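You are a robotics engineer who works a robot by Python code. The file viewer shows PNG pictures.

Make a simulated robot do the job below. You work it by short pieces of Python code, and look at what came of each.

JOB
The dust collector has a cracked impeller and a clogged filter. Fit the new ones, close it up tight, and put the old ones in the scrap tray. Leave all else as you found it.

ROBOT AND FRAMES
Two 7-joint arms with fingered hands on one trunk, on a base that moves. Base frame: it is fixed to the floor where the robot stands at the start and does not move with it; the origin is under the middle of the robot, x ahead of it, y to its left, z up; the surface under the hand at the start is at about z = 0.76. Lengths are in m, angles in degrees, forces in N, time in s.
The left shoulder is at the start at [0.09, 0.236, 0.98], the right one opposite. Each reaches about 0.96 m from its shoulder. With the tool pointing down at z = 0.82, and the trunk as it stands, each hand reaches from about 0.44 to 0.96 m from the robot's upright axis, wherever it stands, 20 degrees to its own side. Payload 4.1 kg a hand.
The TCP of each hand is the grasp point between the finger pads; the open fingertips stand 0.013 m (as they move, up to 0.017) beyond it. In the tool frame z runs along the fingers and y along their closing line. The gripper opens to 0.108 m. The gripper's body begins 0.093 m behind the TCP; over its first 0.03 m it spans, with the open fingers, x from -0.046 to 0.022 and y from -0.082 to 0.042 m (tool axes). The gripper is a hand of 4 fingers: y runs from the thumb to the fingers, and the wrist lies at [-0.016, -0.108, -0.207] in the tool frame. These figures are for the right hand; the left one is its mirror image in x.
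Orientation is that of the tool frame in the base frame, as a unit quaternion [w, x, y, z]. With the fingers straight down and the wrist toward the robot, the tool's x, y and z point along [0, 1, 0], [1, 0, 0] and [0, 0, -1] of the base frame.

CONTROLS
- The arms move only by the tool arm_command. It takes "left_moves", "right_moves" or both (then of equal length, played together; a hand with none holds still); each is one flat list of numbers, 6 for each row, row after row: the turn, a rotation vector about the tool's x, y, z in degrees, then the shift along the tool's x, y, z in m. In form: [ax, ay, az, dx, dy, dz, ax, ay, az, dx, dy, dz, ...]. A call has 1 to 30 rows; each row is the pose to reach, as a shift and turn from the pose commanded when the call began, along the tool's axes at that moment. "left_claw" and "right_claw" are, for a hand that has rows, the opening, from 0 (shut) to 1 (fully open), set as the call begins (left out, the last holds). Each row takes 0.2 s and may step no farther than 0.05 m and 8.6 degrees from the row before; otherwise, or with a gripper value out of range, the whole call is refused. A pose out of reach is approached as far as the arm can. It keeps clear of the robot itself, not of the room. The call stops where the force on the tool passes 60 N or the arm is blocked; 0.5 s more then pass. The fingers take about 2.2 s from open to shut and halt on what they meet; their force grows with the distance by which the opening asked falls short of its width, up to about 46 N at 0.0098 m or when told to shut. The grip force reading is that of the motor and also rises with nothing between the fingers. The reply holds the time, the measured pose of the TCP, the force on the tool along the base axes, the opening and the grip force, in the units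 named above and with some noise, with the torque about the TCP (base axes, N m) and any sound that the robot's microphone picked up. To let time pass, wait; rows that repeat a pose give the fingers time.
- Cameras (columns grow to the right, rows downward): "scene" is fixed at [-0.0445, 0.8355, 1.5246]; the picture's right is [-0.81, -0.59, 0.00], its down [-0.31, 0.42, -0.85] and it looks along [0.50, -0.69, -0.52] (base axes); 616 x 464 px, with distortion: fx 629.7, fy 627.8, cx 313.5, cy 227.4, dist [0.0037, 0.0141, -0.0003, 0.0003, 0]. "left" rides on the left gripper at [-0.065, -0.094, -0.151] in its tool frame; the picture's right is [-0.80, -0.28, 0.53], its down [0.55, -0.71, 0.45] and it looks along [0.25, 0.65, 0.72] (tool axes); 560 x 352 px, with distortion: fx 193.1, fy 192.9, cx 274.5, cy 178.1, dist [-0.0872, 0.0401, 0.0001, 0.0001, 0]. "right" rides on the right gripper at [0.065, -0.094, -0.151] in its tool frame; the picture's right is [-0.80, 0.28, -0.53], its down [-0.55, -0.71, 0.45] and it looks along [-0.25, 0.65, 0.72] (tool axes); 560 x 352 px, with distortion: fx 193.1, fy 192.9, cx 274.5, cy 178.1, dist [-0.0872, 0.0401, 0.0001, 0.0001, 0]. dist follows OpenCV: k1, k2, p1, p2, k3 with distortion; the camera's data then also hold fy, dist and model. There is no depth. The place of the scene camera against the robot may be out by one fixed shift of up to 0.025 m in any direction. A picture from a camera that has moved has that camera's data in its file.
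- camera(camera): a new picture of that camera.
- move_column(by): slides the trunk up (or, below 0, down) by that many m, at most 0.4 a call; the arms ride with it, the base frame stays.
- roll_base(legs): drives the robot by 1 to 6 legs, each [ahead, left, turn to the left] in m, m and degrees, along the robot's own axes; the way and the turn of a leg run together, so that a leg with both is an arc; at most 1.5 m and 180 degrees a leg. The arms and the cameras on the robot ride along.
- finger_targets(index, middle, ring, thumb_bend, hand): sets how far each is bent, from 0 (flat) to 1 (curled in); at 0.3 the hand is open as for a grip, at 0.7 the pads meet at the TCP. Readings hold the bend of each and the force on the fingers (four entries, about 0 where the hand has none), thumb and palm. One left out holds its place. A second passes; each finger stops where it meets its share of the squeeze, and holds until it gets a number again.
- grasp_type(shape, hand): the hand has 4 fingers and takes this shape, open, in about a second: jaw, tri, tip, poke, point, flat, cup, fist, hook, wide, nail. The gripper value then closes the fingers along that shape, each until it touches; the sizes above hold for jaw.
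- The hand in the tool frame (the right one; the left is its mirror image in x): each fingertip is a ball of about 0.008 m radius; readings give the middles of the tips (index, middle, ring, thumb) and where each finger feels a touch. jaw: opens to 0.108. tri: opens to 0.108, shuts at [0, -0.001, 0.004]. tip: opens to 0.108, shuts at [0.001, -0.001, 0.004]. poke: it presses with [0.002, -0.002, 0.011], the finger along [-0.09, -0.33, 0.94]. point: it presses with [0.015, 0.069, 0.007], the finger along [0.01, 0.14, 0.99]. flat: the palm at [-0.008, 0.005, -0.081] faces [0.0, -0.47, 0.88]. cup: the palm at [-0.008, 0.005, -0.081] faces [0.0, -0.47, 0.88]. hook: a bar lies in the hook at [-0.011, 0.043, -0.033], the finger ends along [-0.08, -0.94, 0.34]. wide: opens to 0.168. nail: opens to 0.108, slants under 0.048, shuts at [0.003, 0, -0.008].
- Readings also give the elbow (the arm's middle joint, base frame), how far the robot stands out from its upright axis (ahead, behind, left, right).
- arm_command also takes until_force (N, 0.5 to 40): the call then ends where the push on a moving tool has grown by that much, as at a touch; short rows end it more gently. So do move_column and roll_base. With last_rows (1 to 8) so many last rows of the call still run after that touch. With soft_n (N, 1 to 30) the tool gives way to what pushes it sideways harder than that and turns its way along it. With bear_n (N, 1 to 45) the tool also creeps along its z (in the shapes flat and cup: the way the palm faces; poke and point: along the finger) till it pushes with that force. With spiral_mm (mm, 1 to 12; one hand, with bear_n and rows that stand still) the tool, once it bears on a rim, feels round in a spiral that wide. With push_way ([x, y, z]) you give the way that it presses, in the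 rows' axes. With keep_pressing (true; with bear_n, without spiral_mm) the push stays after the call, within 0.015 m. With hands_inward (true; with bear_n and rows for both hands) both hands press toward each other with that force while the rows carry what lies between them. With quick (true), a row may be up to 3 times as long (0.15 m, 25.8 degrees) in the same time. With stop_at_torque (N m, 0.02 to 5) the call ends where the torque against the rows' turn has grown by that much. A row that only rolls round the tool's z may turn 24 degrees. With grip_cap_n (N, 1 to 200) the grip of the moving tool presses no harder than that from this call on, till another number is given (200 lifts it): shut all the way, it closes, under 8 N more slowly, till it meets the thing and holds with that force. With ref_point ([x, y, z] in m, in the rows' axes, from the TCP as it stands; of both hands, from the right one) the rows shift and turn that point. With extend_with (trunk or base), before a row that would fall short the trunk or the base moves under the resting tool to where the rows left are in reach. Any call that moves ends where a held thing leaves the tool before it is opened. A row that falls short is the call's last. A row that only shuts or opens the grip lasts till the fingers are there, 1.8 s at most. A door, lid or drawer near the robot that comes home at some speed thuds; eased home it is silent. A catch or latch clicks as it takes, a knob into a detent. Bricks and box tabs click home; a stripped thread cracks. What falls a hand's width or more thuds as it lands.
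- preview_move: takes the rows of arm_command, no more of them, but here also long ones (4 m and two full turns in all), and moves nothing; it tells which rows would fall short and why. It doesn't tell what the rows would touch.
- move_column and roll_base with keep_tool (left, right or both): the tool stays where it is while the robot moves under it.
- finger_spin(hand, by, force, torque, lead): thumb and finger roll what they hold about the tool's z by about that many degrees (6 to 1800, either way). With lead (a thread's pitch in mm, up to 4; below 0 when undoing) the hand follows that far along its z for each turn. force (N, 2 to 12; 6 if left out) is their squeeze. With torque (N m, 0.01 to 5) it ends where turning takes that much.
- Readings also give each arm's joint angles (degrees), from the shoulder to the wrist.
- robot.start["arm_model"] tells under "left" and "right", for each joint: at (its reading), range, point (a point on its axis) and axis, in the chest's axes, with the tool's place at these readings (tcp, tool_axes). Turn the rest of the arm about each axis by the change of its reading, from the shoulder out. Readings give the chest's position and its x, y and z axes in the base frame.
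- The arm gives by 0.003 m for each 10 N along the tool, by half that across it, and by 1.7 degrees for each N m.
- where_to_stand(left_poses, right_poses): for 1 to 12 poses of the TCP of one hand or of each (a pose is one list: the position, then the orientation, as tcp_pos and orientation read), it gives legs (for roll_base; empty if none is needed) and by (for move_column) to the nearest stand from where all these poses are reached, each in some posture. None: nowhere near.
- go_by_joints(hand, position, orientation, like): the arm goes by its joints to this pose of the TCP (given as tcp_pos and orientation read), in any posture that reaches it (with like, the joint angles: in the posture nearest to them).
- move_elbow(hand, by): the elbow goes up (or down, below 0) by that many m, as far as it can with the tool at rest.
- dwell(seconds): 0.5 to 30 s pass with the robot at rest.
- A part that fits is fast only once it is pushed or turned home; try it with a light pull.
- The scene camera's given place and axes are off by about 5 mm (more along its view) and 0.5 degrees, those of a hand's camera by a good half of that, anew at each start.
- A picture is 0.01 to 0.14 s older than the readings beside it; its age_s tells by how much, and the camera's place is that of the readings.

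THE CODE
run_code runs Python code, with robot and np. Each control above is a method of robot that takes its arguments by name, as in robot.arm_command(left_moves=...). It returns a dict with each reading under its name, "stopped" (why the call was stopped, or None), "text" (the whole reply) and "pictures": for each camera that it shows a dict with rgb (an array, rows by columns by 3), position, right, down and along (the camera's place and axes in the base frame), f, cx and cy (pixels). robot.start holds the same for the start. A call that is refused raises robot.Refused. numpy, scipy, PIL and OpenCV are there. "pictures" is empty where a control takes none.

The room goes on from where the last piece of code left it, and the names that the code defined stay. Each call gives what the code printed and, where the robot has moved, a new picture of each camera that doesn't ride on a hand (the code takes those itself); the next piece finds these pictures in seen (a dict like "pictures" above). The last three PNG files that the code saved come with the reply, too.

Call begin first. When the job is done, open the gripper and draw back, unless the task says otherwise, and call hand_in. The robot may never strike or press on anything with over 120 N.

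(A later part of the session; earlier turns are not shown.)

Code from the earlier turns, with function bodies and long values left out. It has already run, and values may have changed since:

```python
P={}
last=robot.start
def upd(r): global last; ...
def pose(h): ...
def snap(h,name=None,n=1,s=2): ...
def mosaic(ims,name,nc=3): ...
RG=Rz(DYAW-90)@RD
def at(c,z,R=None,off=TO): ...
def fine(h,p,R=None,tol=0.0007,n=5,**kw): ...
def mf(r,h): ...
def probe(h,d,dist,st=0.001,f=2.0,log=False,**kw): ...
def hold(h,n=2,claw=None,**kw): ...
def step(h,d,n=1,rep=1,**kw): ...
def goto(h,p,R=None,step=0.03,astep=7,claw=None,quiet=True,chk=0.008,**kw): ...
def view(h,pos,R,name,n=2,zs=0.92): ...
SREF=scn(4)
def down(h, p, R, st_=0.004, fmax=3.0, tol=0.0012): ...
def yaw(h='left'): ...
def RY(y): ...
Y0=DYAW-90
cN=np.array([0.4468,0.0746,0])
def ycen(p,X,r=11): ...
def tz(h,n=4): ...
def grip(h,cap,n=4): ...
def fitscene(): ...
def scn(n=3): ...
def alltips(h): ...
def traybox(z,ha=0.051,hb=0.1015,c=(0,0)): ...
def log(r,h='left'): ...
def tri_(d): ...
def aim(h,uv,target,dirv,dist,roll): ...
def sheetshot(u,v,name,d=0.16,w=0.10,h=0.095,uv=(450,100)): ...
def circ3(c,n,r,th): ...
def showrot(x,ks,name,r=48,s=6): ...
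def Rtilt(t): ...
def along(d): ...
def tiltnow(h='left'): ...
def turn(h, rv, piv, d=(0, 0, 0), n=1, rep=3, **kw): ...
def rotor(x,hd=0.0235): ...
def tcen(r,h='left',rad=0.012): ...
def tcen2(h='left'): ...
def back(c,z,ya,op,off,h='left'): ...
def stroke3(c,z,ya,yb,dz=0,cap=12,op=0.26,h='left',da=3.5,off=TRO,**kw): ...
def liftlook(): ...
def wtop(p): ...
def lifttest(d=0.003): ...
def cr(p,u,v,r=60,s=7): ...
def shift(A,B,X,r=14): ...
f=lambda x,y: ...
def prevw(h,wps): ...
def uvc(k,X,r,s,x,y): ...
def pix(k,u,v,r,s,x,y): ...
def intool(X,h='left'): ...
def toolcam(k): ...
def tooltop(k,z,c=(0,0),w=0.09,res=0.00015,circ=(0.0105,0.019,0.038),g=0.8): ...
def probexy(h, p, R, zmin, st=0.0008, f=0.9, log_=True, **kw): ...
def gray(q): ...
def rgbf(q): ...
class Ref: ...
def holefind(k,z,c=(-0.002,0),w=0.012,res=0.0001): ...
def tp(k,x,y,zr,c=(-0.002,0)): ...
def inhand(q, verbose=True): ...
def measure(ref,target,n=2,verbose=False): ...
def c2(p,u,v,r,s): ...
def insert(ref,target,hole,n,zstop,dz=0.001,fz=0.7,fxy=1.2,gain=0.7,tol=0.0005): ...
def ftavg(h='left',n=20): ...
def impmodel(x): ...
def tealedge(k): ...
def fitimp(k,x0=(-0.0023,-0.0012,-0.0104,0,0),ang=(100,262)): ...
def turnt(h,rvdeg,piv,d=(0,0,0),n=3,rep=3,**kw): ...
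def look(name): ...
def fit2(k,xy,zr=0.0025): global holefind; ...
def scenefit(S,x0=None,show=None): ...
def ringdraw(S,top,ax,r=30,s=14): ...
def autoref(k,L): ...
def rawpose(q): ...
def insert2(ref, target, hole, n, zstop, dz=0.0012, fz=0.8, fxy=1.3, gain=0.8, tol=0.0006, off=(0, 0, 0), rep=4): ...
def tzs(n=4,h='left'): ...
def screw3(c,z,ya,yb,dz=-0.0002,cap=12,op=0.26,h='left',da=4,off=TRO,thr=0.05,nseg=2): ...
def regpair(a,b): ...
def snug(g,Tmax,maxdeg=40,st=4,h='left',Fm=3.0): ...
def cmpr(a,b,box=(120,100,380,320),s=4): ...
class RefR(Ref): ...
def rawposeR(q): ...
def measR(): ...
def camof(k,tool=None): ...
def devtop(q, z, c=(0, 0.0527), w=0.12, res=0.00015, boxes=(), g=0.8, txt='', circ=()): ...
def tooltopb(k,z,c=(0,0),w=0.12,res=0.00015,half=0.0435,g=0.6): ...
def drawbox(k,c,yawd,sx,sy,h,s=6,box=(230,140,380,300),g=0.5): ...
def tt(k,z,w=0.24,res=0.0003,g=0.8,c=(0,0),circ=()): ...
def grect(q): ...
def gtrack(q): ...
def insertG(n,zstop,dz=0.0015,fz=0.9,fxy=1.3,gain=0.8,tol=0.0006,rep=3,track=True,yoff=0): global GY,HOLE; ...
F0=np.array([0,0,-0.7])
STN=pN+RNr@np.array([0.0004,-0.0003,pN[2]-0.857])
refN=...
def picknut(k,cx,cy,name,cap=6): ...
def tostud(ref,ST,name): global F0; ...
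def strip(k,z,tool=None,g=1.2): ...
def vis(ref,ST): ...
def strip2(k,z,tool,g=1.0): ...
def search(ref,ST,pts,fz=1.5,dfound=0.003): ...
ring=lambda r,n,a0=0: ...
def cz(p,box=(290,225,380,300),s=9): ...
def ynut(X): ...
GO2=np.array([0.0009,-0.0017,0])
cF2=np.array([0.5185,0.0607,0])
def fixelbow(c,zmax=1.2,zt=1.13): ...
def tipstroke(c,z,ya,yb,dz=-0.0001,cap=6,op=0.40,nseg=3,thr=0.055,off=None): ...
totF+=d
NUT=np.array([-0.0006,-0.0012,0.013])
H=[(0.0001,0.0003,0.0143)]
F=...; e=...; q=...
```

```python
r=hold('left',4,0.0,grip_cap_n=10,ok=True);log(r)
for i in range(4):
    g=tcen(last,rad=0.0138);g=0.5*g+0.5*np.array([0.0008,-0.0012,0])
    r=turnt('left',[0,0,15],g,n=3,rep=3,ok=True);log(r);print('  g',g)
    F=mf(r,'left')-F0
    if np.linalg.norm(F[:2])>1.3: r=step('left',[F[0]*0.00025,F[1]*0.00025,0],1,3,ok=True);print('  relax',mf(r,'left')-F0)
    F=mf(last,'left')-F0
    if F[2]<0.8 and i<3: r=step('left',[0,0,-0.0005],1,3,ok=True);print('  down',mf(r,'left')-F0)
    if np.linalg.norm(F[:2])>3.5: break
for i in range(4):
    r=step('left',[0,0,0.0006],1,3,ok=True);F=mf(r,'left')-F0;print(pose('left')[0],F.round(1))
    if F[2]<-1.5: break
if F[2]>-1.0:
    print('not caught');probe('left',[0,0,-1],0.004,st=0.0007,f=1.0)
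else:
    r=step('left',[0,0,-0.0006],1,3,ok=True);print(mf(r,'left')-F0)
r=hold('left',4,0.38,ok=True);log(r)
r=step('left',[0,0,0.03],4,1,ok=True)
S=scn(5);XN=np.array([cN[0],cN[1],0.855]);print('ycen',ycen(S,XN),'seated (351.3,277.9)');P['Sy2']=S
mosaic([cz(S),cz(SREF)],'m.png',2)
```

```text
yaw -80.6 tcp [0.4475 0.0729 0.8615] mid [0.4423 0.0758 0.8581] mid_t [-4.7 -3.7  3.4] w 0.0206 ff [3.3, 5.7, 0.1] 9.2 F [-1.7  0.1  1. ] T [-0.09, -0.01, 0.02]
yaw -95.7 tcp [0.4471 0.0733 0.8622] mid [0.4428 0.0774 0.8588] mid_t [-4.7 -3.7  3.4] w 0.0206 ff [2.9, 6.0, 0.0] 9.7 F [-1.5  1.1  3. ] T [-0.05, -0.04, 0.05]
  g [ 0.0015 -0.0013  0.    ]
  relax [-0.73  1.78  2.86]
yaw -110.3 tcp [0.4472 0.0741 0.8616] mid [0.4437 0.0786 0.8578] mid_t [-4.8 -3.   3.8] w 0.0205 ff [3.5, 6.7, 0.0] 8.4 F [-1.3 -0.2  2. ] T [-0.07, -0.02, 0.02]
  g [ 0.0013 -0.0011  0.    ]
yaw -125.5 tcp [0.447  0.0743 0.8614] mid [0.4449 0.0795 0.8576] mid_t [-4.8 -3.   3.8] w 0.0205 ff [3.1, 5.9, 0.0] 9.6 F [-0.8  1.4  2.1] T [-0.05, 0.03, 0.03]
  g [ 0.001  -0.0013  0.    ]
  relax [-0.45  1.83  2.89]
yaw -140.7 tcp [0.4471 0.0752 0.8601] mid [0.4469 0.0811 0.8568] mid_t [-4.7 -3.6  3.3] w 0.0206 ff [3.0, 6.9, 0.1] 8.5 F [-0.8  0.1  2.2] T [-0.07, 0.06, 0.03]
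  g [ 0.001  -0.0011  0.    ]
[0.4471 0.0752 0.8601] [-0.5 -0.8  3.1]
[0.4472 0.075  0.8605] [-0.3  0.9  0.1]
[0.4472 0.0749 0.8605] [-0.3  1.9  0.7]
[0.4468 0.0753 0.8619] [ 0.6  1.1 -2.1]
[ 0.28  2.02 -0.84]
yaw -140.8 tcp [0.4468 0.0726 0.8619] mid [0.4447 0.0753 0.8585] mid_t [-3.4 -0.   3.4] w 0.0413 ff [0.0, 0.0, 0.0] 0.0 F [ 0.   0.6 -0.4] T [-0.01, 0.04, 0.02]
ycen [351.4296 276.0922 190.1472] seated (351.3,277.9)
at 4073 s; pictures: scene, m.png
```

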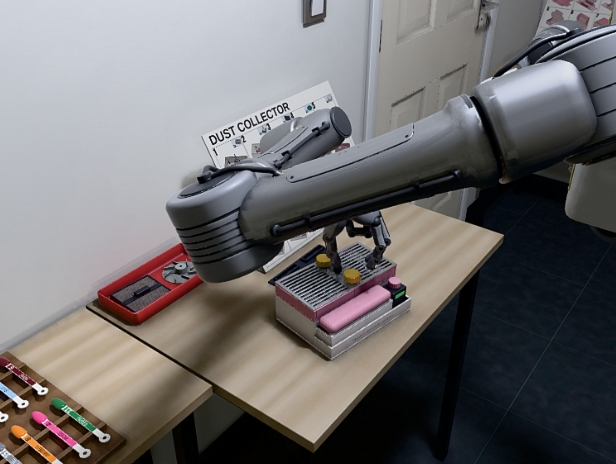

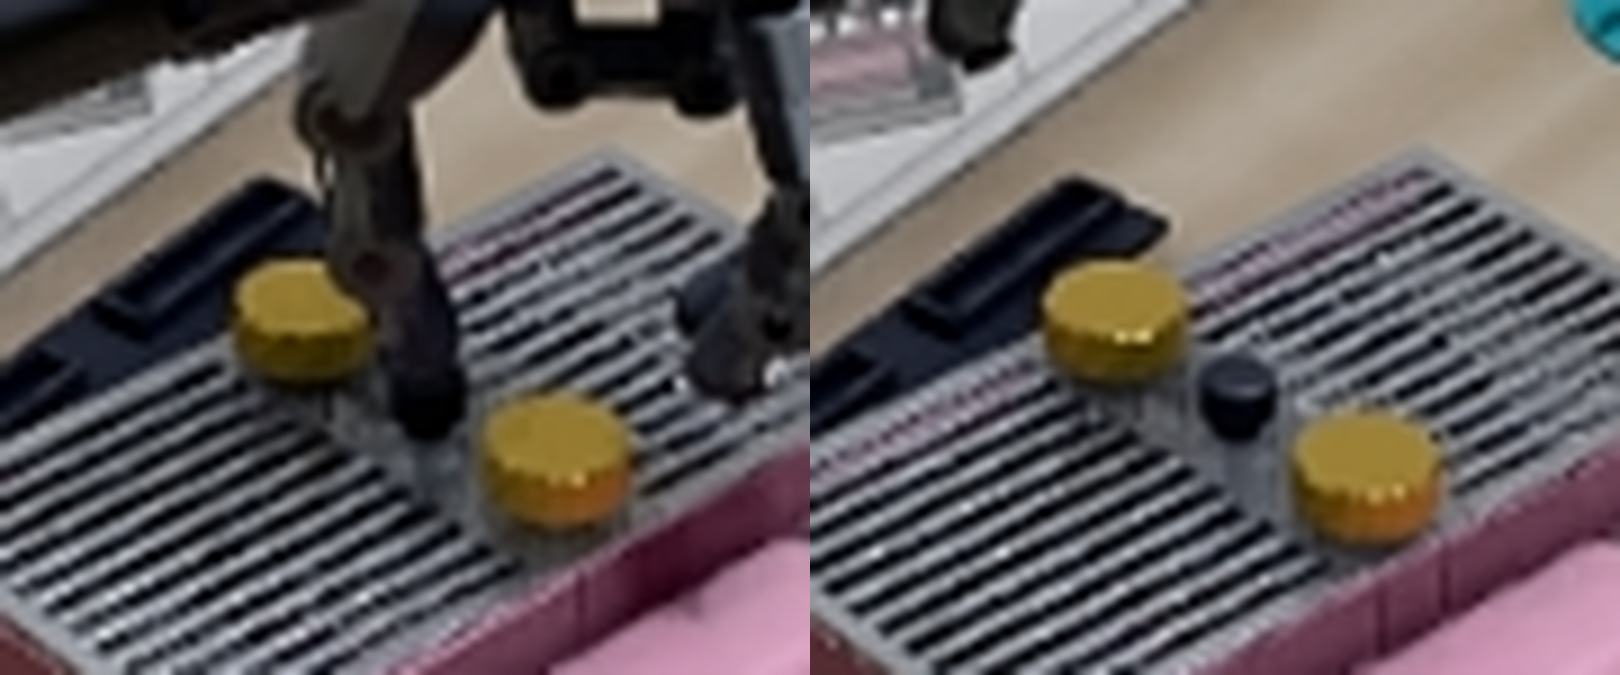

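```python
goto('left',[cN[0],cN[1],0.91],RY(Y0))
upd(robot.grasp_type(shape='tip',hand='left'));hold('left',8,0.40)
cN2=np.array([0.4471,0.0750,0])
fine('left',at(cN2,0.878,RY(Y0),GO2),RY(Y0))
down('left',at(cN2,0.863,RY(Y0),GO2),RY(Y0),st_=0.004)
totN=60;zN=0.863
for i in range(7):
    T,d=tipstroke(cN2,zN,Y0+48,Y0-48,dz=-0.0002,nseg=2,thr=0.06);totN+=d;zN=max(0.8612,zN-0.0002)
    if T>0.06: break
    print(totN,ynut(XN),last['left_elbow'])
    fixelbow(cN2)
```

```text
left at [0.4472 0.0729 0.8783] err mm [ 1.4 -0.6  0.3] F [-0.5, 0.7, -0.2] elbow [0.3286, 0.4802, 1.1357]
t 4098 c [0.4474 0.075  0.8632] piv [ 0.9 -2.   0. ] w 0.0215 0.0227 ['F [ 0.8 -0.2 -0.2] Tz 0.007', 'F [ 0.5 -0.6 -0.3] Tz 0.043'] ff 5.9 6.1
156.0 [351.48 276.4  200.78] [0.396, 0.411, 1.1564]
t 4118 c [0.4471 0.0744 0.8634] piv [ 0.9 -0.7  0. ] w 0.0219 0.024 ['F [ 1.4 -0.  -0. ] Tz 0.013', 'F [ 0.8  1.4 -0.6] Tz 0.017'] ff 4.9 6.3
252.0 [351.5  276.45 200.1 ] [0.402, 0.4089, 1.17]
t 4139 c [0.4465 0.0752 0.8627] piv [ 0.9 -1.3  0. ] w 0.0236 0.0234 ['F [ 0.6  0.6 -0.1] Tz 0.030', 'F [ 1.4  1.5 -0.1] Tz 0.010'] ff 4.2 6.2
348.0 [351.52 276.55 195.08] [0.4019, 0.4087, 1.1754]
t 4158 c [0.4467 0.0739 0.8632] piv [ 0.9 -1.3  0. ] w 0.0245 0.0247 ['F [-0.4  1.7 -0.2] Tz 0.023', 'F [ 1.1  0.2 -0.2] Tz 0.020'] ff 5.0 5.8
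444.0 [351.49 276.8  196.98] [0.4029, 0.4108, 1.1793]
t 4178 c [0.4471 0.0734 0.861 ] piv [ 0.9 -1.6  0. ] w 0.0208 0.0211 ['F [ 0.8 -0.1 -0.1] Tz 0.013', 'F [1.2 0.6 0. ] Tz 0.030'] ff 4.8 6.4
540.0 [351.5  276.87 197.48] [0.4087, 0.4079, 1.1904]
t 4200 c [0.4466 0.0743 0.8602] piv [ 0.9 -1.4  0. ] w 0.0261 0.0252 ['F [-0.4  0.9  0. ] Tz 0.037', 'F [-0.1  1.2  0. ] Tz 0.017'] ff 5.3 5.1
636.0 [351.53 276.79 194.95] [0.4144, 0.404, 1.1972]
t 4219 c [0.4467 0.0728 0.8611] piv [ 0.9 -1.3  0. ] w 0.0245 0.0244 ['F [0.  1.4 0.1] Tz 0.017', 'F [ 0.8  1.1 -0. ] Tz 0.057'] ff 4.6 6.0
732.0 [351.51 277.06 195.75] [0.4168, 0.4041, 1.2038]
elbow [0.3268, 0.4781, 1.1333] [43.4, 49.3, -65.7, 122.9, 76.8, -56.3, -31.0]
left at [0.4456 0.0737 0.8751] err mm [-0.2  0.2 -0.9] F [-0.1, 0.3, -0.6] elbow [0.3281, 0.4774, 1.1323]
at 4231 s; pictures: scene
```

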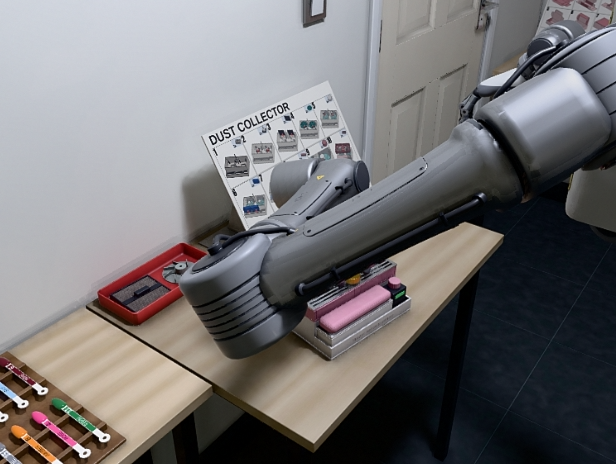

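```python
cN2=np.array([0.4470,0.0746,0])
for i in range(10):
    T,d=tipstroke(cN2,zN,Y0+48,Y0-48,dz=-0.0001,nseg=2 if totN<1300 else 3,thr=0.06);totN+=d;zN=max(0.8612,zN-0.0002)
    if T>0.06: break
    print(totN,ynut(XN),last['left_elbow'])
    fixelbow(cN2)
print(totN)
```

```text
t 4246 c [0.4445 0.074  0.8609] piv [ 0.9 -1.   0. ] w 0.0241 0.0235 ['F [-1.8  1.9 -0.2] Tz 0.030', 'F [ 0.4  2.6 -0.3] Tz 0.040'] ff 4.5 6.4
828.0 [351.44 277.07 195.47] [0.394, 0.41, 1.1515]
t 4266 c [0.4457 0.0741 0.8614] piv [ 0.9 -1.9  0. ] w 0.0223 0.0227 ['F [1.  0.5 0.3] Tz 0.037', 'F [ 0.8  2.9 -0. ] Tz 0.047'] ff 4.7 6.5
924.0 [351.46 277.23 195.17] [0.3961, 0.4083, 1.16]
t 4285 c [0.4463 0.0747 0.8617] piv [ 0.9 -1.2  0. ] w 0.0223 0.0219 ['F [ 1.9 -0.2 -0.1] Tz 0.040', 'F [1.  0.9 0. ] Tz 0.027'] ff 5.3 6.6
1020.0 [351.47 277.34 192.77] [0.3962, 0.4103, 1.1647]
t 4303 c [0.447  0.0742 0.86  ] piv [ 0.9 -1.4  0. ] w 0.0247 0.023 ['F [-0.6  1.8  0.2] Tz 0.030', 'F [ 1.2  1.8 -0.3] Tz 0.037'] ff 4.0 5.8
1116.0 [351.51 277.43 193.  ] [0.4007, 0.408, 1.1682]
t 4322 c [0.4465 0.0737 0.8608] piv [ 0.9 -1.8  0. ] w 0.0237 0.021 ['F [ 0.1  0.3 -0. ] Tz 0.047', 'F [2.3 1.1 0.1] Tz 0.020'] ff 4.6 6.7
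1212.0 [351.51 277.53 193.21] [0.4058, 0.4072, 1.1778]
t 4343 c [0.4465 0.0735 0.8604] piv [ 0.9 -1.   0. ] w 0.0261 0.024 ['F [-0.4  1.7  0. ] Tz 0.047', 'F [ 2.4  1.4 -0. ] Tz 0.023'] ff 3.6 6.2
1308.0 [351.51 277.62 193.03] [0.408, 0.4094, 1.1884]
t 4365 c [0.4465 0.0746 0.8609] piv [ 0.9 -1.8  0. ] w 0.022 0.0234 ['F [-0.3 -0.6  0. ] Tz 0.043', 'F [0.7 0.6 0. ] Tz 0.017', 'F [ 1.1  2.2 -0.3] Tz 0.020'] ff 4.5 6.2
1404.0 [351.54 277.72 194.17] [0.4118, 0.404, 1.1927]
t 4387 c [0.4459 0.0742 0.8599] piv [ 0.9 -1.2  0. ] w 0.0211 0.02 ['F [-0.2 -0.1 -0.2] Tz 0.003', 'F [1.  1.1 0. ] Tz 0.030', 'F [-0.3  2.8 -0.1] Tz 0.030'] ff 6.3 7.3
1500.0 [351.53 277.88 195.13] [0.4139, 0.4063, 1.2001]
elbow [0.3232, 0.4788, 1.1266] [42.5, 49.1, -64.7, 123.2, 75.8, -57.0, -30.7]
left at [0.4455 0.0729 0.8755] err mm [-0.2 -0.2 -0.5] F [0.2, 0.7, 0.8] elbow [0.3229, 0.4755, 1.1257]
t 4413 c [0.448  0.0736 0.8609] piv [ 0.9 -1.2  0. ] w 0.0215 0.0223 ['F [ 2.4 -0.9  0.2] Tz 0.037', 'F [ 0.4 -0.4 -0.2] Tz 0.057', 'F [1.5 0.2 0. ] Tz 0.113'] ff 6.0 7.2
1596.0
at 4416 s; pictures: scene
```

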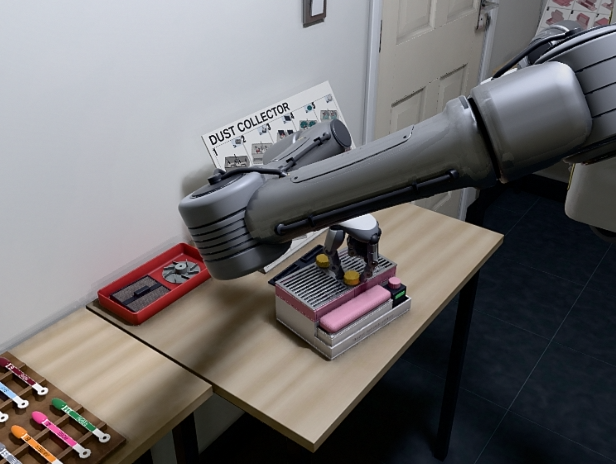

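```python
print(ynut(XN))
def snug2(g,Tmax,maxdeg=60,st=3,h='left',Fm=3.5):
    tot=0;w0=last[h+'_grip_width']
    while tot<maxdeg:
        r=turnt(h,[0,0,st],g,n=1,rep=3,ok=True);tot+=st;F=mf(r,h);T=tzs(8,h)
        if T>Tmax-0.01: T=(T+tzs(9,h))/2
        t=np.array(r[h+'_fingertips'])
        print(tot,'yaw %.1f'%yaw(h),'Tz %.3f'%T,'F',F.round(1),'ff',r[h+'_finger forces'][0],r[h+'_finger forces'][4],'w',r[h+'_grip_width'],'tipx',(t[[0,3],0]*1000).round(1),r['stopped'] or '')
        if T>Tmax or r['stopped'] or abs(r[h+'_grip_width']-w0)>0.004 or np.linalg.norm(F[:2])>Fm: break
        if np.linalg.norm(F[:2])>1.5: step(h,[F[0]*0.00025,F[1]*0.00025,0],1,1,ok=True)
    return T,tot
back(cN2,0.861,Y0+40,0.40,GO2)
T0=tzs(10);print('T0',T0)
r=grip('left',14,5);log(r);t=np.array(r['left_fingertips']);m=(t[0]+t[3])/2
piv=np.array([0.0009,0.5*(m[1]+0.0005)+0.5*GO2[1],0])
T,d=snug2(piv,0.14,maxdeg=60);totN+=d;print(T,d,totN)
```

```text
[351.49 278.01 196.35]
T0 -0.009
yaw -62.8 tcp [0.4472 0.0725 0.8627] mid [0.4465 0.0737 0.8594] mid_t [-0.1 -1.4  3.3] w 0.0249 ff [11.6, 0.0, 0.0] 12.1 F [-0.3 -0.2  1.2] T [0.02, 0.02, -0.02]
3 yaw -66.0 Tz 0.036 F [-2.7  0.1  6.2] ff 11.5 12.3 w 0.0235 tipx [-1.4  0.5] 
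6 yaw -68.7 Tz 0.053 F [-3.2  1.   7.1] ff 10.9 13.5 w 0.0241 tipx [-1.4  0.3] 
9 yaw -71.5 Tz 0.049 F [-3.3  1.9  6.2] ff 3.1 5.9 w 0.0245 tipx [-0.6  1.2] 
0.04875 9 1605.0
at 4443 s; pictures: scene
```

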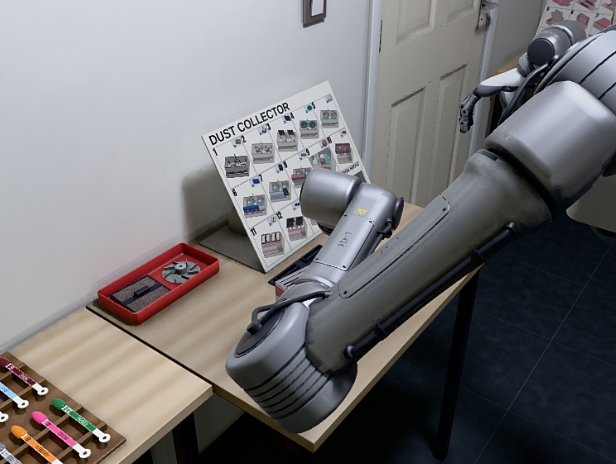

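```python
r=hold('left',4,0.40,ok=True);log(r)
def lowgrip(c,ya,cap=14):
    back(c,0.8618,ya,0.40,GO2)
    R=RY(ya);probexy('left',at(c,0.86,R,GO2),R,0.8575,st=0.0006,f=0.9,log_=False);print('touch',pose('left')[0],mf(last,'left'))
    for i in range(3):
        r=step('left',[0,0,0.0006],1,3,ok=True)
        if mf(r,'left')[2]<0.5: break
    r=grip('left',cap,5);log(r);print(r['left_touch']);t=np.array(r['left_fingertips']);m=(t[0]+t[3])/2
    return np.array([0.0009,0.5*(m[1]+0.0005)+0.5*GO2[1],0])
piv=lowgrip(cN2,Y0+35)
T,d=snug2(piv,0.14,maxdeg=60);totN+=d;print(T,d,totN)
```

```text
yaw -71.5 tcp [0.4435 0.0717 0.8646] mid [0.444  0.0723 0.8611] mid_t [ 0.6 -0.5  3.5] w 0.0439 ff [0.0, 0.0, 0.1] 0.1 F [-0.5  0.6  0.5] T [0.0, -0.01, -0.01]
touch [0.4471 0.0722 0.8586] [0.82 0.3  1.53]
yaw -67.6 tcp [0.4492 0.0717 0.8585] mid [0.4486 0.0747 0.8546] mid_t [ 0.5 -3.1  3.9] w 0.0246 ff [8.3, 0.1, 0.0] 8.1 F [-1.2 -0.7  0.2] T [0.0, -0.04, -0.01]
[[0.0016, 0.0121, 0.004], None, None, [0.002, -0.017, 0.0029]]
3 yaw -70.4 Tz 0.001 F [-0.5 -0.3  0. ] ff 5.1 5.3 w 0.0236 tipx [0.3 1. ] 
6 yaw -73.4 Tz 0.026 F [-1.   0.8  0.2] ff 9.7 11.8 w 0.0246 tipx [-0.5  1.4] 
9 yaw -76.6 Tz -0.004 F [-2.2  0.9 -0.1] ff 8.0 8.9 w 0.0241 tipx [-0.4  1.6] 
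12 yaw -79.7 Tz -0.002 F [1.1 0.5 0.1] ff 4.3 4.6 w 0.0256 tipx [-1.1  0.6] 
15 yaw -82.5 Tz 0.007 F [ 0.7  0.2 -0.2] ff 5.6 5.0 w 0.0241 tipx [-0.6  1.2] 
18 yaw -85.6 Tz 0.039 F [ 0.5  0.5 -0. ] ff 8.9 9.8 w 0.0239 tipx [-1.1  1.2] 
21 yaw -88.4 Tz 0.046 F [-0.2  1.3 -0.1] ff 9.6 11.6 w 0.0235 tipx [-1.2  1.5] 
24 yaw -91.1 Tz 0.099 F [-0.9  1.2 -0. ] ff 10.9 12.6 w 0.0239 tipx [-1.2  0.8] 
27 yaw -93.9 Tz 0.168 F [-1.5  2.3  0. ] ff 10.6 13.3 w 0.0239 tipx [-1.2  0.8] 
0.16826388888888888 27 1632.0
at 4517 s; pictures: scene
```

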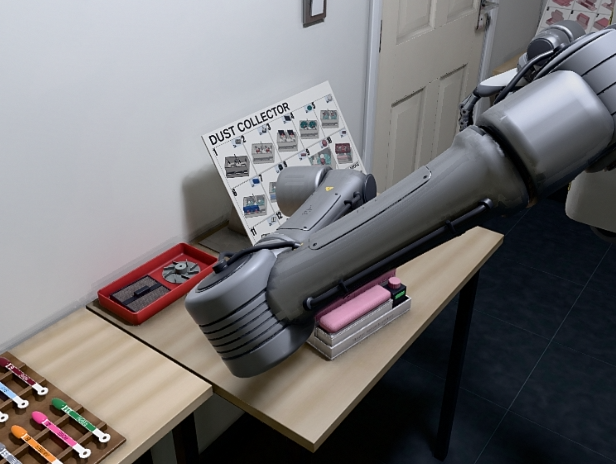

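```python
r=hold('left',4,0.40,ok=True);log(r)
step('left',[0,0,0.025],4,1,ok=True)
goto('left',at(cF2,0.885,RY(Y0),GO2),RY(Y0),step=0.02)
fine('left',at(cF2,0.876,RY(Y0),GO2),RY(Y0),tol=0.001)
down('left',at(cF2,0.8622,RY(Y0),GO2),RY(Y0),st_=0.004)
piv=lowgrip(cF2,Y0+40)
T,d=snug2(piv,0.14,maxdeg=81);totF+=d;print(T,d,totF)
```

```text
yaw -94.6 tcp [0.4453 0.0737 0.8592] mid [0.4464 0.0742 0.8548] mid_t [ 1.1 -0.6  4.4] w 0.0437 ff [0.1, 0.0, 0.0] 0.0 F [-0.1  0.7 -0.1] T [0.01, 0.0, -0.01]
left at [0.5176 0.0587 0.8757] err mm [ 0.4 -0.5 -0.3] F [-0.3, -0.3, 0.3] elbow [0.364, 0.4433, 1.1385]
touch [0.5182 0.0599 0.8583] [0.58 0.6  3.64]
   | stopped in row 5 (left hand): the held thing left the tool; the commanded pose is now the measured one
left pos [0.5212 0.0617 0.8576] q [0.001, 0.971, 0.241, 0.004] F [3.0, 1.8, -0.1] T [-0.05, -0.13, 0.27] w 0.0265 gf 13.8 stop stopped in row 5 (left hand): the held thing left the tool; the commanded pose is now the measured one t 4544.1
   | left joints allow a turn about the tool's z of: [210.0, -110.0]
   | stopped in row 5 (left hand): the held thing left the tool; the commanded pose is now the measured one
Traceback (most recent call last):
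  File "code222", line 8, in lowgrip
    r=grip('left',cap,5);log(r);print(r['left_touch']);t=np.array(r['left_fingertips']);m=(t[0]+t[3])/2
  File "code47", line 3, in grip
    r=hold(h,n,0.0,grip_cap_n=cap)
  File "code27", line 12, in hold
    def hold(h,n=2,claw=None,**kw): return cmd(h,[[0.]*6]*n,claw,**kw)
                                           ~~~^^^^^^^^^^^^^^^^^^^^^^^^
  File "code27", line 10, in cmd
    if r['stopped'] and not ok: brief(r,h); raise Halt(r['stopped'])
                                            ^^^^^^^^^^^^^^^^^^^^^^^^
Halt: stopped in row 5 (left hand): the held thing left the tool; the commanded pose is now the measured one
at 4544 s; pictures: scene
```

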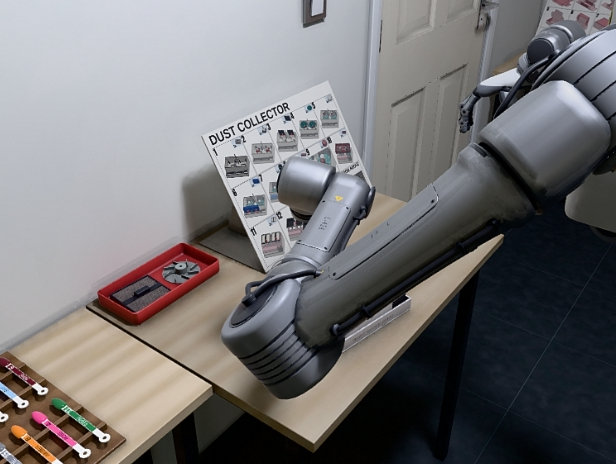

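```python
q=snap('left','z1',n=3);q['tool']=pose('left');print(last['left_fingertips'],last['left_touch'],last['left_finger forces'],last['left_torque'],last['left_wrist_force'],rawpose(q)[0])
r=hold('left',4,0.40,ok=True);log(r);print(r['text'])
q=snap('left','z2',n=3);q['tool']=pose('left')
H=[(0.0009,-0.001,0.0143)]
mosaic([tt(k,-0.001,w=0.08,res=0.0001,circ=H) for k in('z1','z2')],'m.png',2)
```

```text
[[-0.0012, 0.0223, 0.0046], [0.0084, -0.0023, -0.0566], [0.0275, -0.0071, -0.0665], [0.0006, -0.0215, 0.004]] [None, None, None, [0.0002, -0.0152, 0.0031]] [0.1, 0.0, 0.1, 0.0, 12.3, 0.0] [-0.05, -0.13, 0.27] [3.0, 1.8, -0.1] [0.5213 0.062  0.8591]
yaw -62.5 tcp [0.5202 0.0586 0.8594] mid [0.5211 0.0599 0.8563] mid_t [ 1.4 -0.7  3.1] w 0.043 ff [0.1, 0.0, 0.0] 0.1 F [ 1.4  0.7 -0.3] T [0.02, 0.02, 0.03]
time: 4545.6
left_tcp_pos: [0.5202, 0.0586, 0.8594]
left_orientation: [0.0, 0.971, 0.238, 0.001]
left_wrist_force: [1.1, 0.5, 0.6]
left_mean force: [1.4, 0.72, -0.26]
left_torque: [0.02, 0.02, 0.03]
left_grip_width: 0.043
left_gripper_force: 0.0
left_shape: tip
left_bend: [0.54, 0.93, 0.95, 0.53]
left_finger forces: [0.1, 0.0, 0.0, 0.0, 0.1, 0.0]
left_fingertips: [[0.0001, 0.0284, 0.004], [0.0088, -0.0039, -0.0512], [0.0274, -0.0073, -0.0603], [0.0027, -0.0298, 0.0022]]
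left_joint angles: [33.6, 41.2, -60.6, 117.0, 41.6, -56.2, 11.3]
left_elbow: [0.2932, 0.4504, 1.0651]
right_tcp_pos: [0.4196, -0.4006, 0.978]
right_orientation: [-0.001, 0.707, 0.708, 0.001]
right_wrist_force: [1.3, 0.2, 0.1]
right_mean force: [-0.22, -0.12, 0.08]
right_torque: [0.02, -0.02, -0.03]
right_grip_width: 0.0861
right_gripper_force: 0.1
right_shape: jaw
right_bend: [0.38, 0.38, 0.38, 0.38]
right_finger forces: [0.0, 0.0, 0.0, 0.1, 0.0, 0.0]
right_fingertips: [[0.0085, 0.05, 0.0039], [-0.009, 0.0504, 0.0045], [-0.028, 0.0522, -0.001], [-0.0062, -0.0503, 0.0033]]
right_joint angles: [0.9, 10.9, 20.8, 143.4, 22.0, -109.7, -3.1]
right_elbow: [0.106, -0.3252, 0.9314]
left joints allow a turn about the tool's z of: [210.0, -110.0]
trunk travel left (down, up): [-0.809, 0.131]
robot x, y, heading: [-0.0027, 0.002, -0.0]
stands out: [0.579, 0.289, 0.524, 0.455]
chest position: [0.003, -0.0008, 1.3014]
chest axes: [[1.0, 0.0, -0.0027], [0.0, 1.0, 0.0002], [0.0027, -0.0002, 1.0]]
at 4546 s; pictures: scene, z1.png, z2.png, m.png
```

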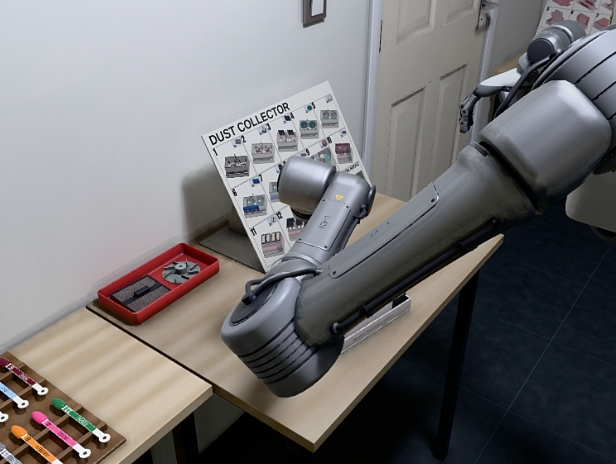

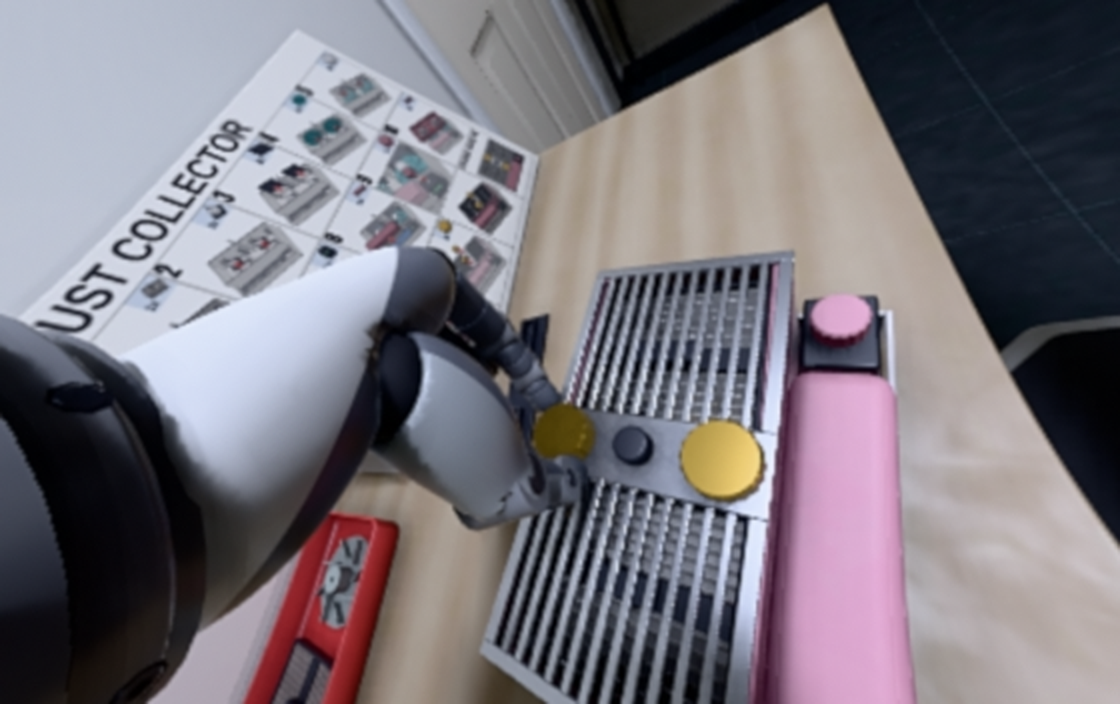

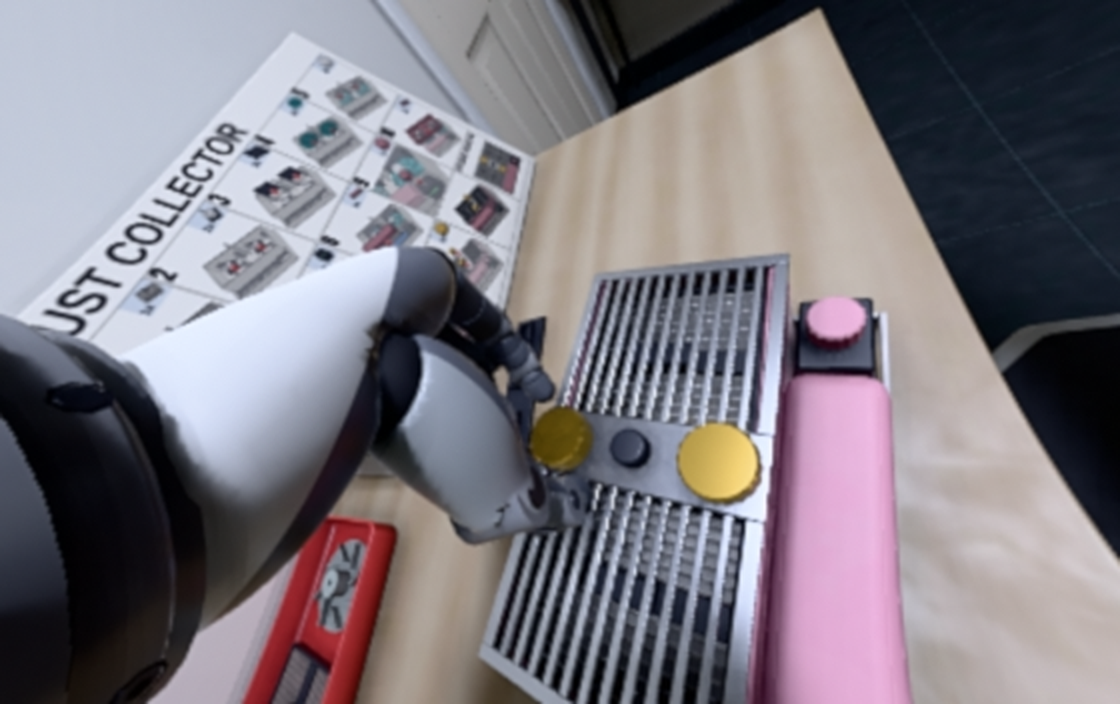

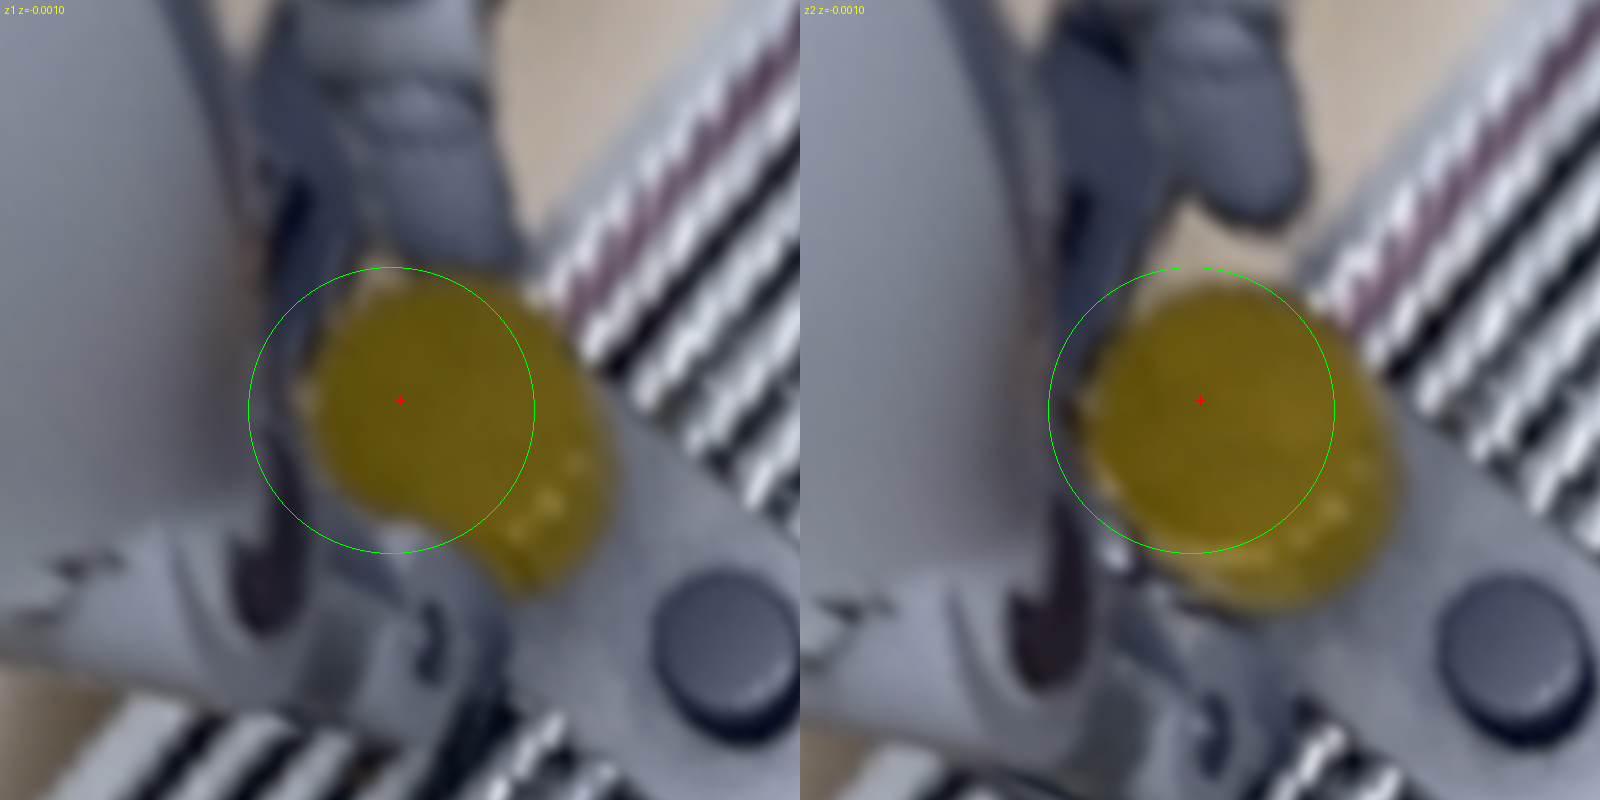

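```python
r=step('left',[0,0,0.003],2,3,ok=True);log(r)
back(cF2,0.8625,Y0+15,0.40,GO2)
R=RY(Y0+15);probexy('left',at(cF2,0.86,R,GO2),R,0.8575,st=0.0006,f=0.8,log_=True);print('touch',pose('left')[0],mf(last,'left'))
for i in range(3):
    r=step('left',[0,0,0.0006],1,3,ok=True)
    if mf(r,'left')[2]<0.5: break
log(r)
q=snap('left','z3',n=3);q['tool']=pose('left')
mosaic([tt(k,0.0,w=0.08,res=0.0001,circ=H) for k in('z3',)],'m.png',2)
```

```text
yaw -62.5 tcp [0.5209 0.0594 0.8623] mid [0.5218 0.0607 0.8592] mid_t [ 1.4 -0.7  3.1] w 0.043 ff [0.0, 0.0, 0.1] 0.0 F [-0.1 -0.  -0.3] T [-0.04, -0.01, 0.0]
   [0.5203, 0.0583, 0.8612] [-0.3  0.3  0.1] [0.1, 0.0, 0.1, 0.0, 0.0, 0.0]
   [0.5168, 0.0578, 0.8608] [-0.2  0.4  0. ] [0.1, 0.0, 0.0, 0.0, 0.0, 0.1]
   [0.5167, 0.058, 0.8608] [-0.4  0.1 -0.3] [0.1, 0.0, 0.0, 0.1, 0.0, 0.0]
   [0.5175, 0.0593, 0.8608] [-0.  -0.  -0.4] [0.1, 0.0, 0.1, 0.0, 0.0, 0.0]
   [0.5185, 0.058, 0.859] [-0.5  0.1  0.6] [0.7, 0.0, 0.1, 0.0, 0.0, 0.0]
   [0.517, 0.0592, 0.8601] [0.1 0.1 1.6] [1.2, 0.1, 0.0, 0.0, 0.0, 0.0]
touch [0.517  0.0592 0.8601] [ 0.29 -0.05  1.51]
yaw -88.1 tcp [0.518  0.0604 0.8619] mid [0.5189 0.0611 0.8584] mid_t [ 0.9 -0.7  3.6] w 0.0436 ff [0.0, 0.1, 0.1] 0.0 F [ 0.1 -0.3  0.6] T [0.0, 0.0, 0.04]
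at 4561 s; pictures: scene, z3.png, m.png
```

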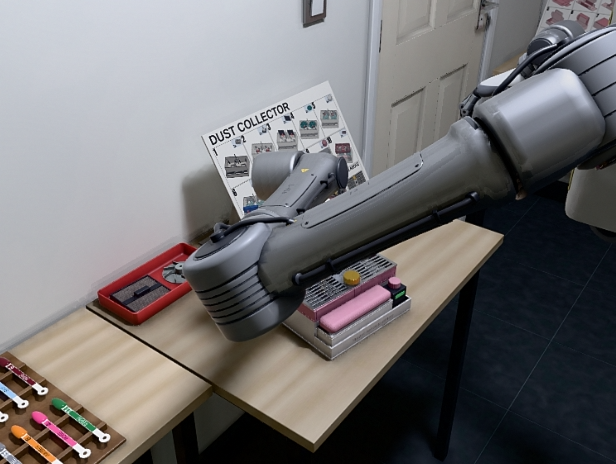

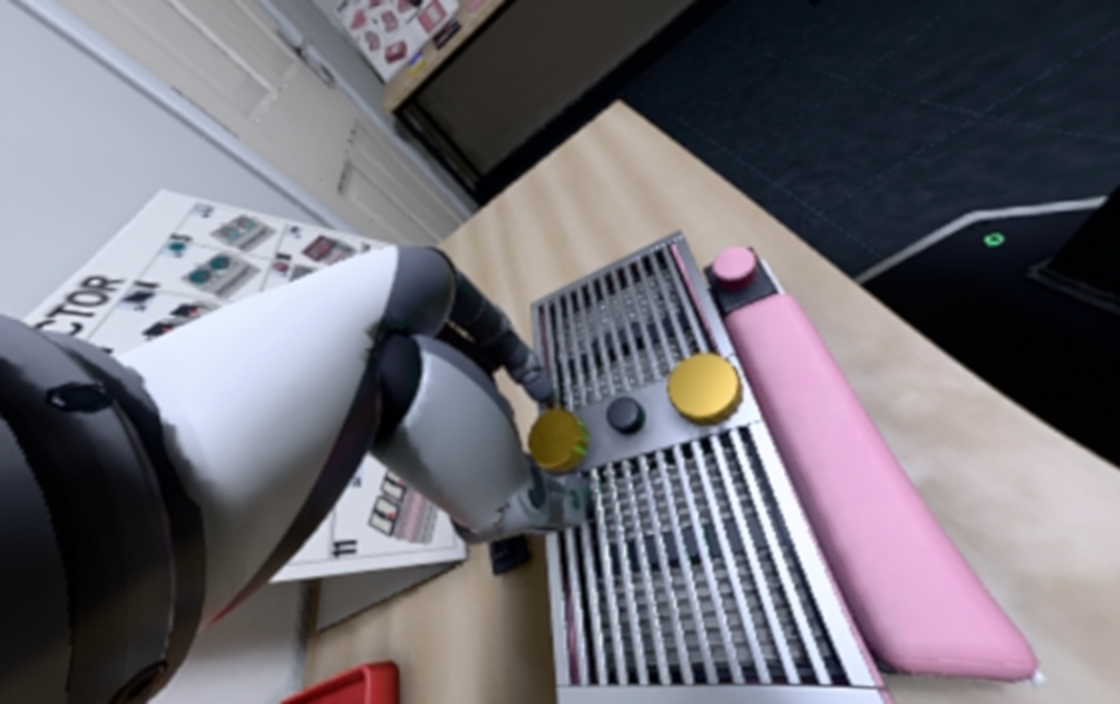

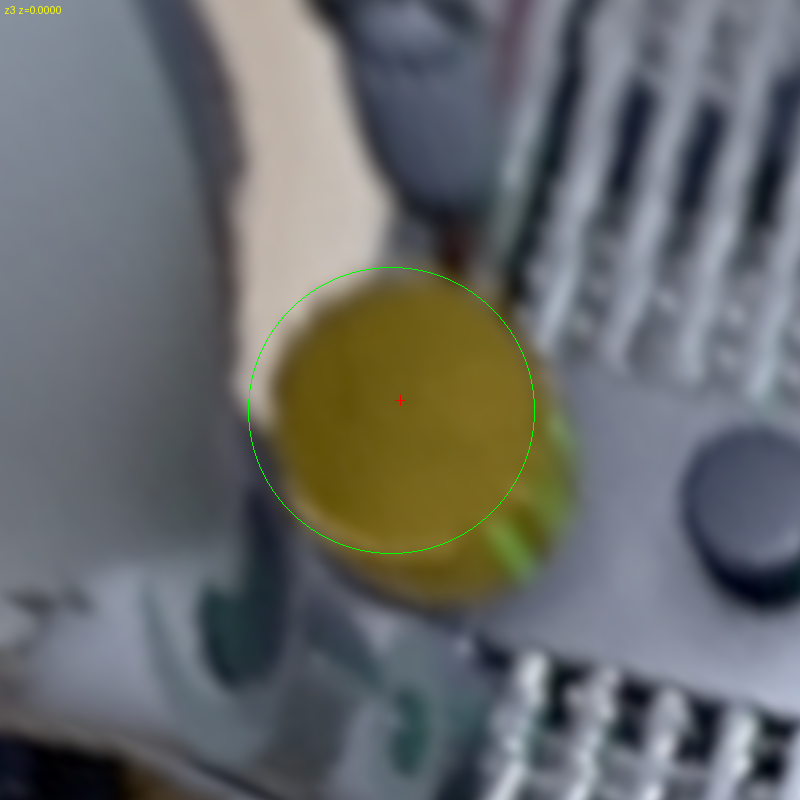

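```python
r=step('left',[0,0,-0.0004],1,2,ok=True)
r=grip('left',12,5);log(r);print(r['left_touch']);t=np.array(r['left_fingertips']);m=(t[0]+t[3])/2
piv=np.array([0.0006,0.5*(m[1]+0.0005)+0.5*GO2[1],0])
if abs(mf(r,'left')[2])<3:
    T,d=snug2(piv,0.14,maxdeg=60);totF+=d;print(T,d,totF)
```

```text
yaw -87.9 tcp [0.5173 0.0599 0.8595] mid [0.5179 0.0615 0.8562] mid_t [ 0.6 -1.5  3.2] w 0.0216 ff [11.9, 0.1, 0.1] 10.6 F [-0.8 -0.3 -0. ] T [0.0, -0.01, 0.05]
[[-0.0004, 0.0128, 0.0031], None, None, [0.0021, -0.0153, 0.0016]]
3 yaw -90.5 Tz 0.080 F [ 0.1  0.5 -0. ] ff 10.7 11.5 w 0.0222 tipx [-1.3  0.7] 
6 yaw -93.4 Tz 0.094 F [2.1 0.3 0. ] ff 11.0 11.2 w 0.0222 tipx [-1.3  0.7] 
9 yaw -96.7 Tz 0.056 F [1.2 1.3 0. ] ff 9.9 10.9 w 0.0213 tipx [-0.4  0.7] 
12 yaw -99.4 Tz 0.076 F [ 1.4 -1.1 -2.5] ff 11.9 10.7 w 0.0227 tipx [-0.7  1. ] 
15 yaw -102.3 Tz 0.105 F [ 2.   0.1 -0.3] ff 11.5 11.1 w 0.0228 tipx [-0.7  1. ] 
18 yaw -105.7 Tz 0.100 F [ 1.   0.  -0.8] ff 11.2 10.6 w 0.0219 tipx [0.5 0.1] 
21 yaw -108.3 Tz 0.114 F [ 1.3 -0.5 -1.1] ff 11.6 10.9 w 0.0231 tipx [0.5 1. ] 
24 yaw -111.3 Tz 0.107 F [ 1.4 -0.2 -0.1] ff 10.9 10.8 w 0.0223 tipx [0.5 1. ] 
27 yaw -114.4 Tz 0.121 F [ 0.6 -0.8 -0.2] ff 11.3 10.6 w 0.0225 tipx [0.5 0.6] 
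30 yaw -117.4 Tz 0.128 F [ 2.6 -1.2 -0. ] ff 11.4 10.6 w 0.0213 tipx [0.5 0.6] 
33 yaw -120.5 Tz 0.126 F [ 0.6  0.1 -0.1] ff 11.0 10.9 w 0.0222 tipx [0.5 0.6] 
36 yaw -123.4 Tz 0.139 F [ 1.  -0.1 -0. ] ff 11.0 11.2 w 0.0227 tipx [0.5 0.5] 
39 yaw -126.5 Tz 0.154 F [-0.2 -0.7 -0.1] ff 12.6 11.0 w 0.022 tipx [0.5 0.6] 
0.15375 39 1682.0
at 4649 s; pictures: scene
```

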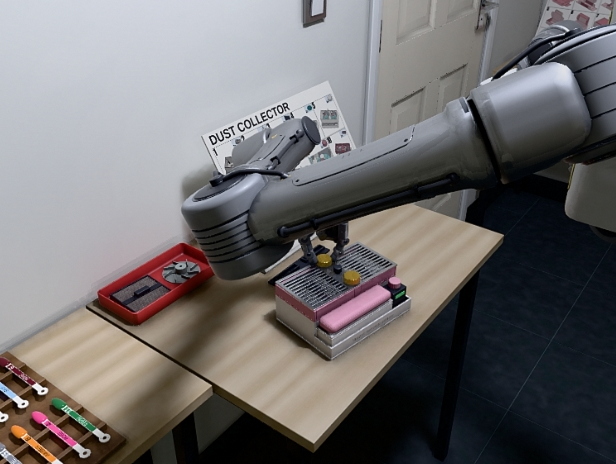

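```python
r=hold('left',4,0.40,ok=True);log(r)
step('left',[0,0,0.03],4,1,ok=True)
goto('left',[0.53,0.05,0.95],RG)
for k,n in (('e1','v1'),('e2','v2'),('e3','v3')):
    p,R=P[k]['tool'];view('left',p,R,n,n=4,zs=0.95);print(n,pose('left')[0],last['left_elbow'],last['left_wrist_force'])
ims=[devtop(camof(k),0.8473,c=(-0.02,0.0),w=0.24,res=0.0004,txt=k,g=1.2,circ=[(0.036,0,0.0035),(-0.036,0,0.0035)]) for k in('v1','v2','v3','e1','e2','e3')]
mosaic(ims,'m.png',3)
```

```text
yaw -126.7 tcp [0.5189 0.0598 0.8595] mid [0.5197 0.0596 0.8554] mid_t [ 0.8 -0.3  4.1] w 0.0437 ff [0.0, 0.1, 0.0] 0.1 F [-0.1 -0.3 -0.6] T [0.0, -0.02, 0.02]
v1 [0.5422 0.0263 0.9514] [0.426, 0.3883, 1.2071] [1.1, 0.3, 0.1]
v2 [0.5415 0.0905 0.9494] [0.3776, 0.4542, 1.1789] [0.4, -0.4, -0.2]
v3 [0.5186 0.1342 0.9705] [0.316, 0.4701, 1.1081] [-0.6, -0.1, -0.7]
at 4661 s; pictures: scene, v2.png, v3.png, m.png
```

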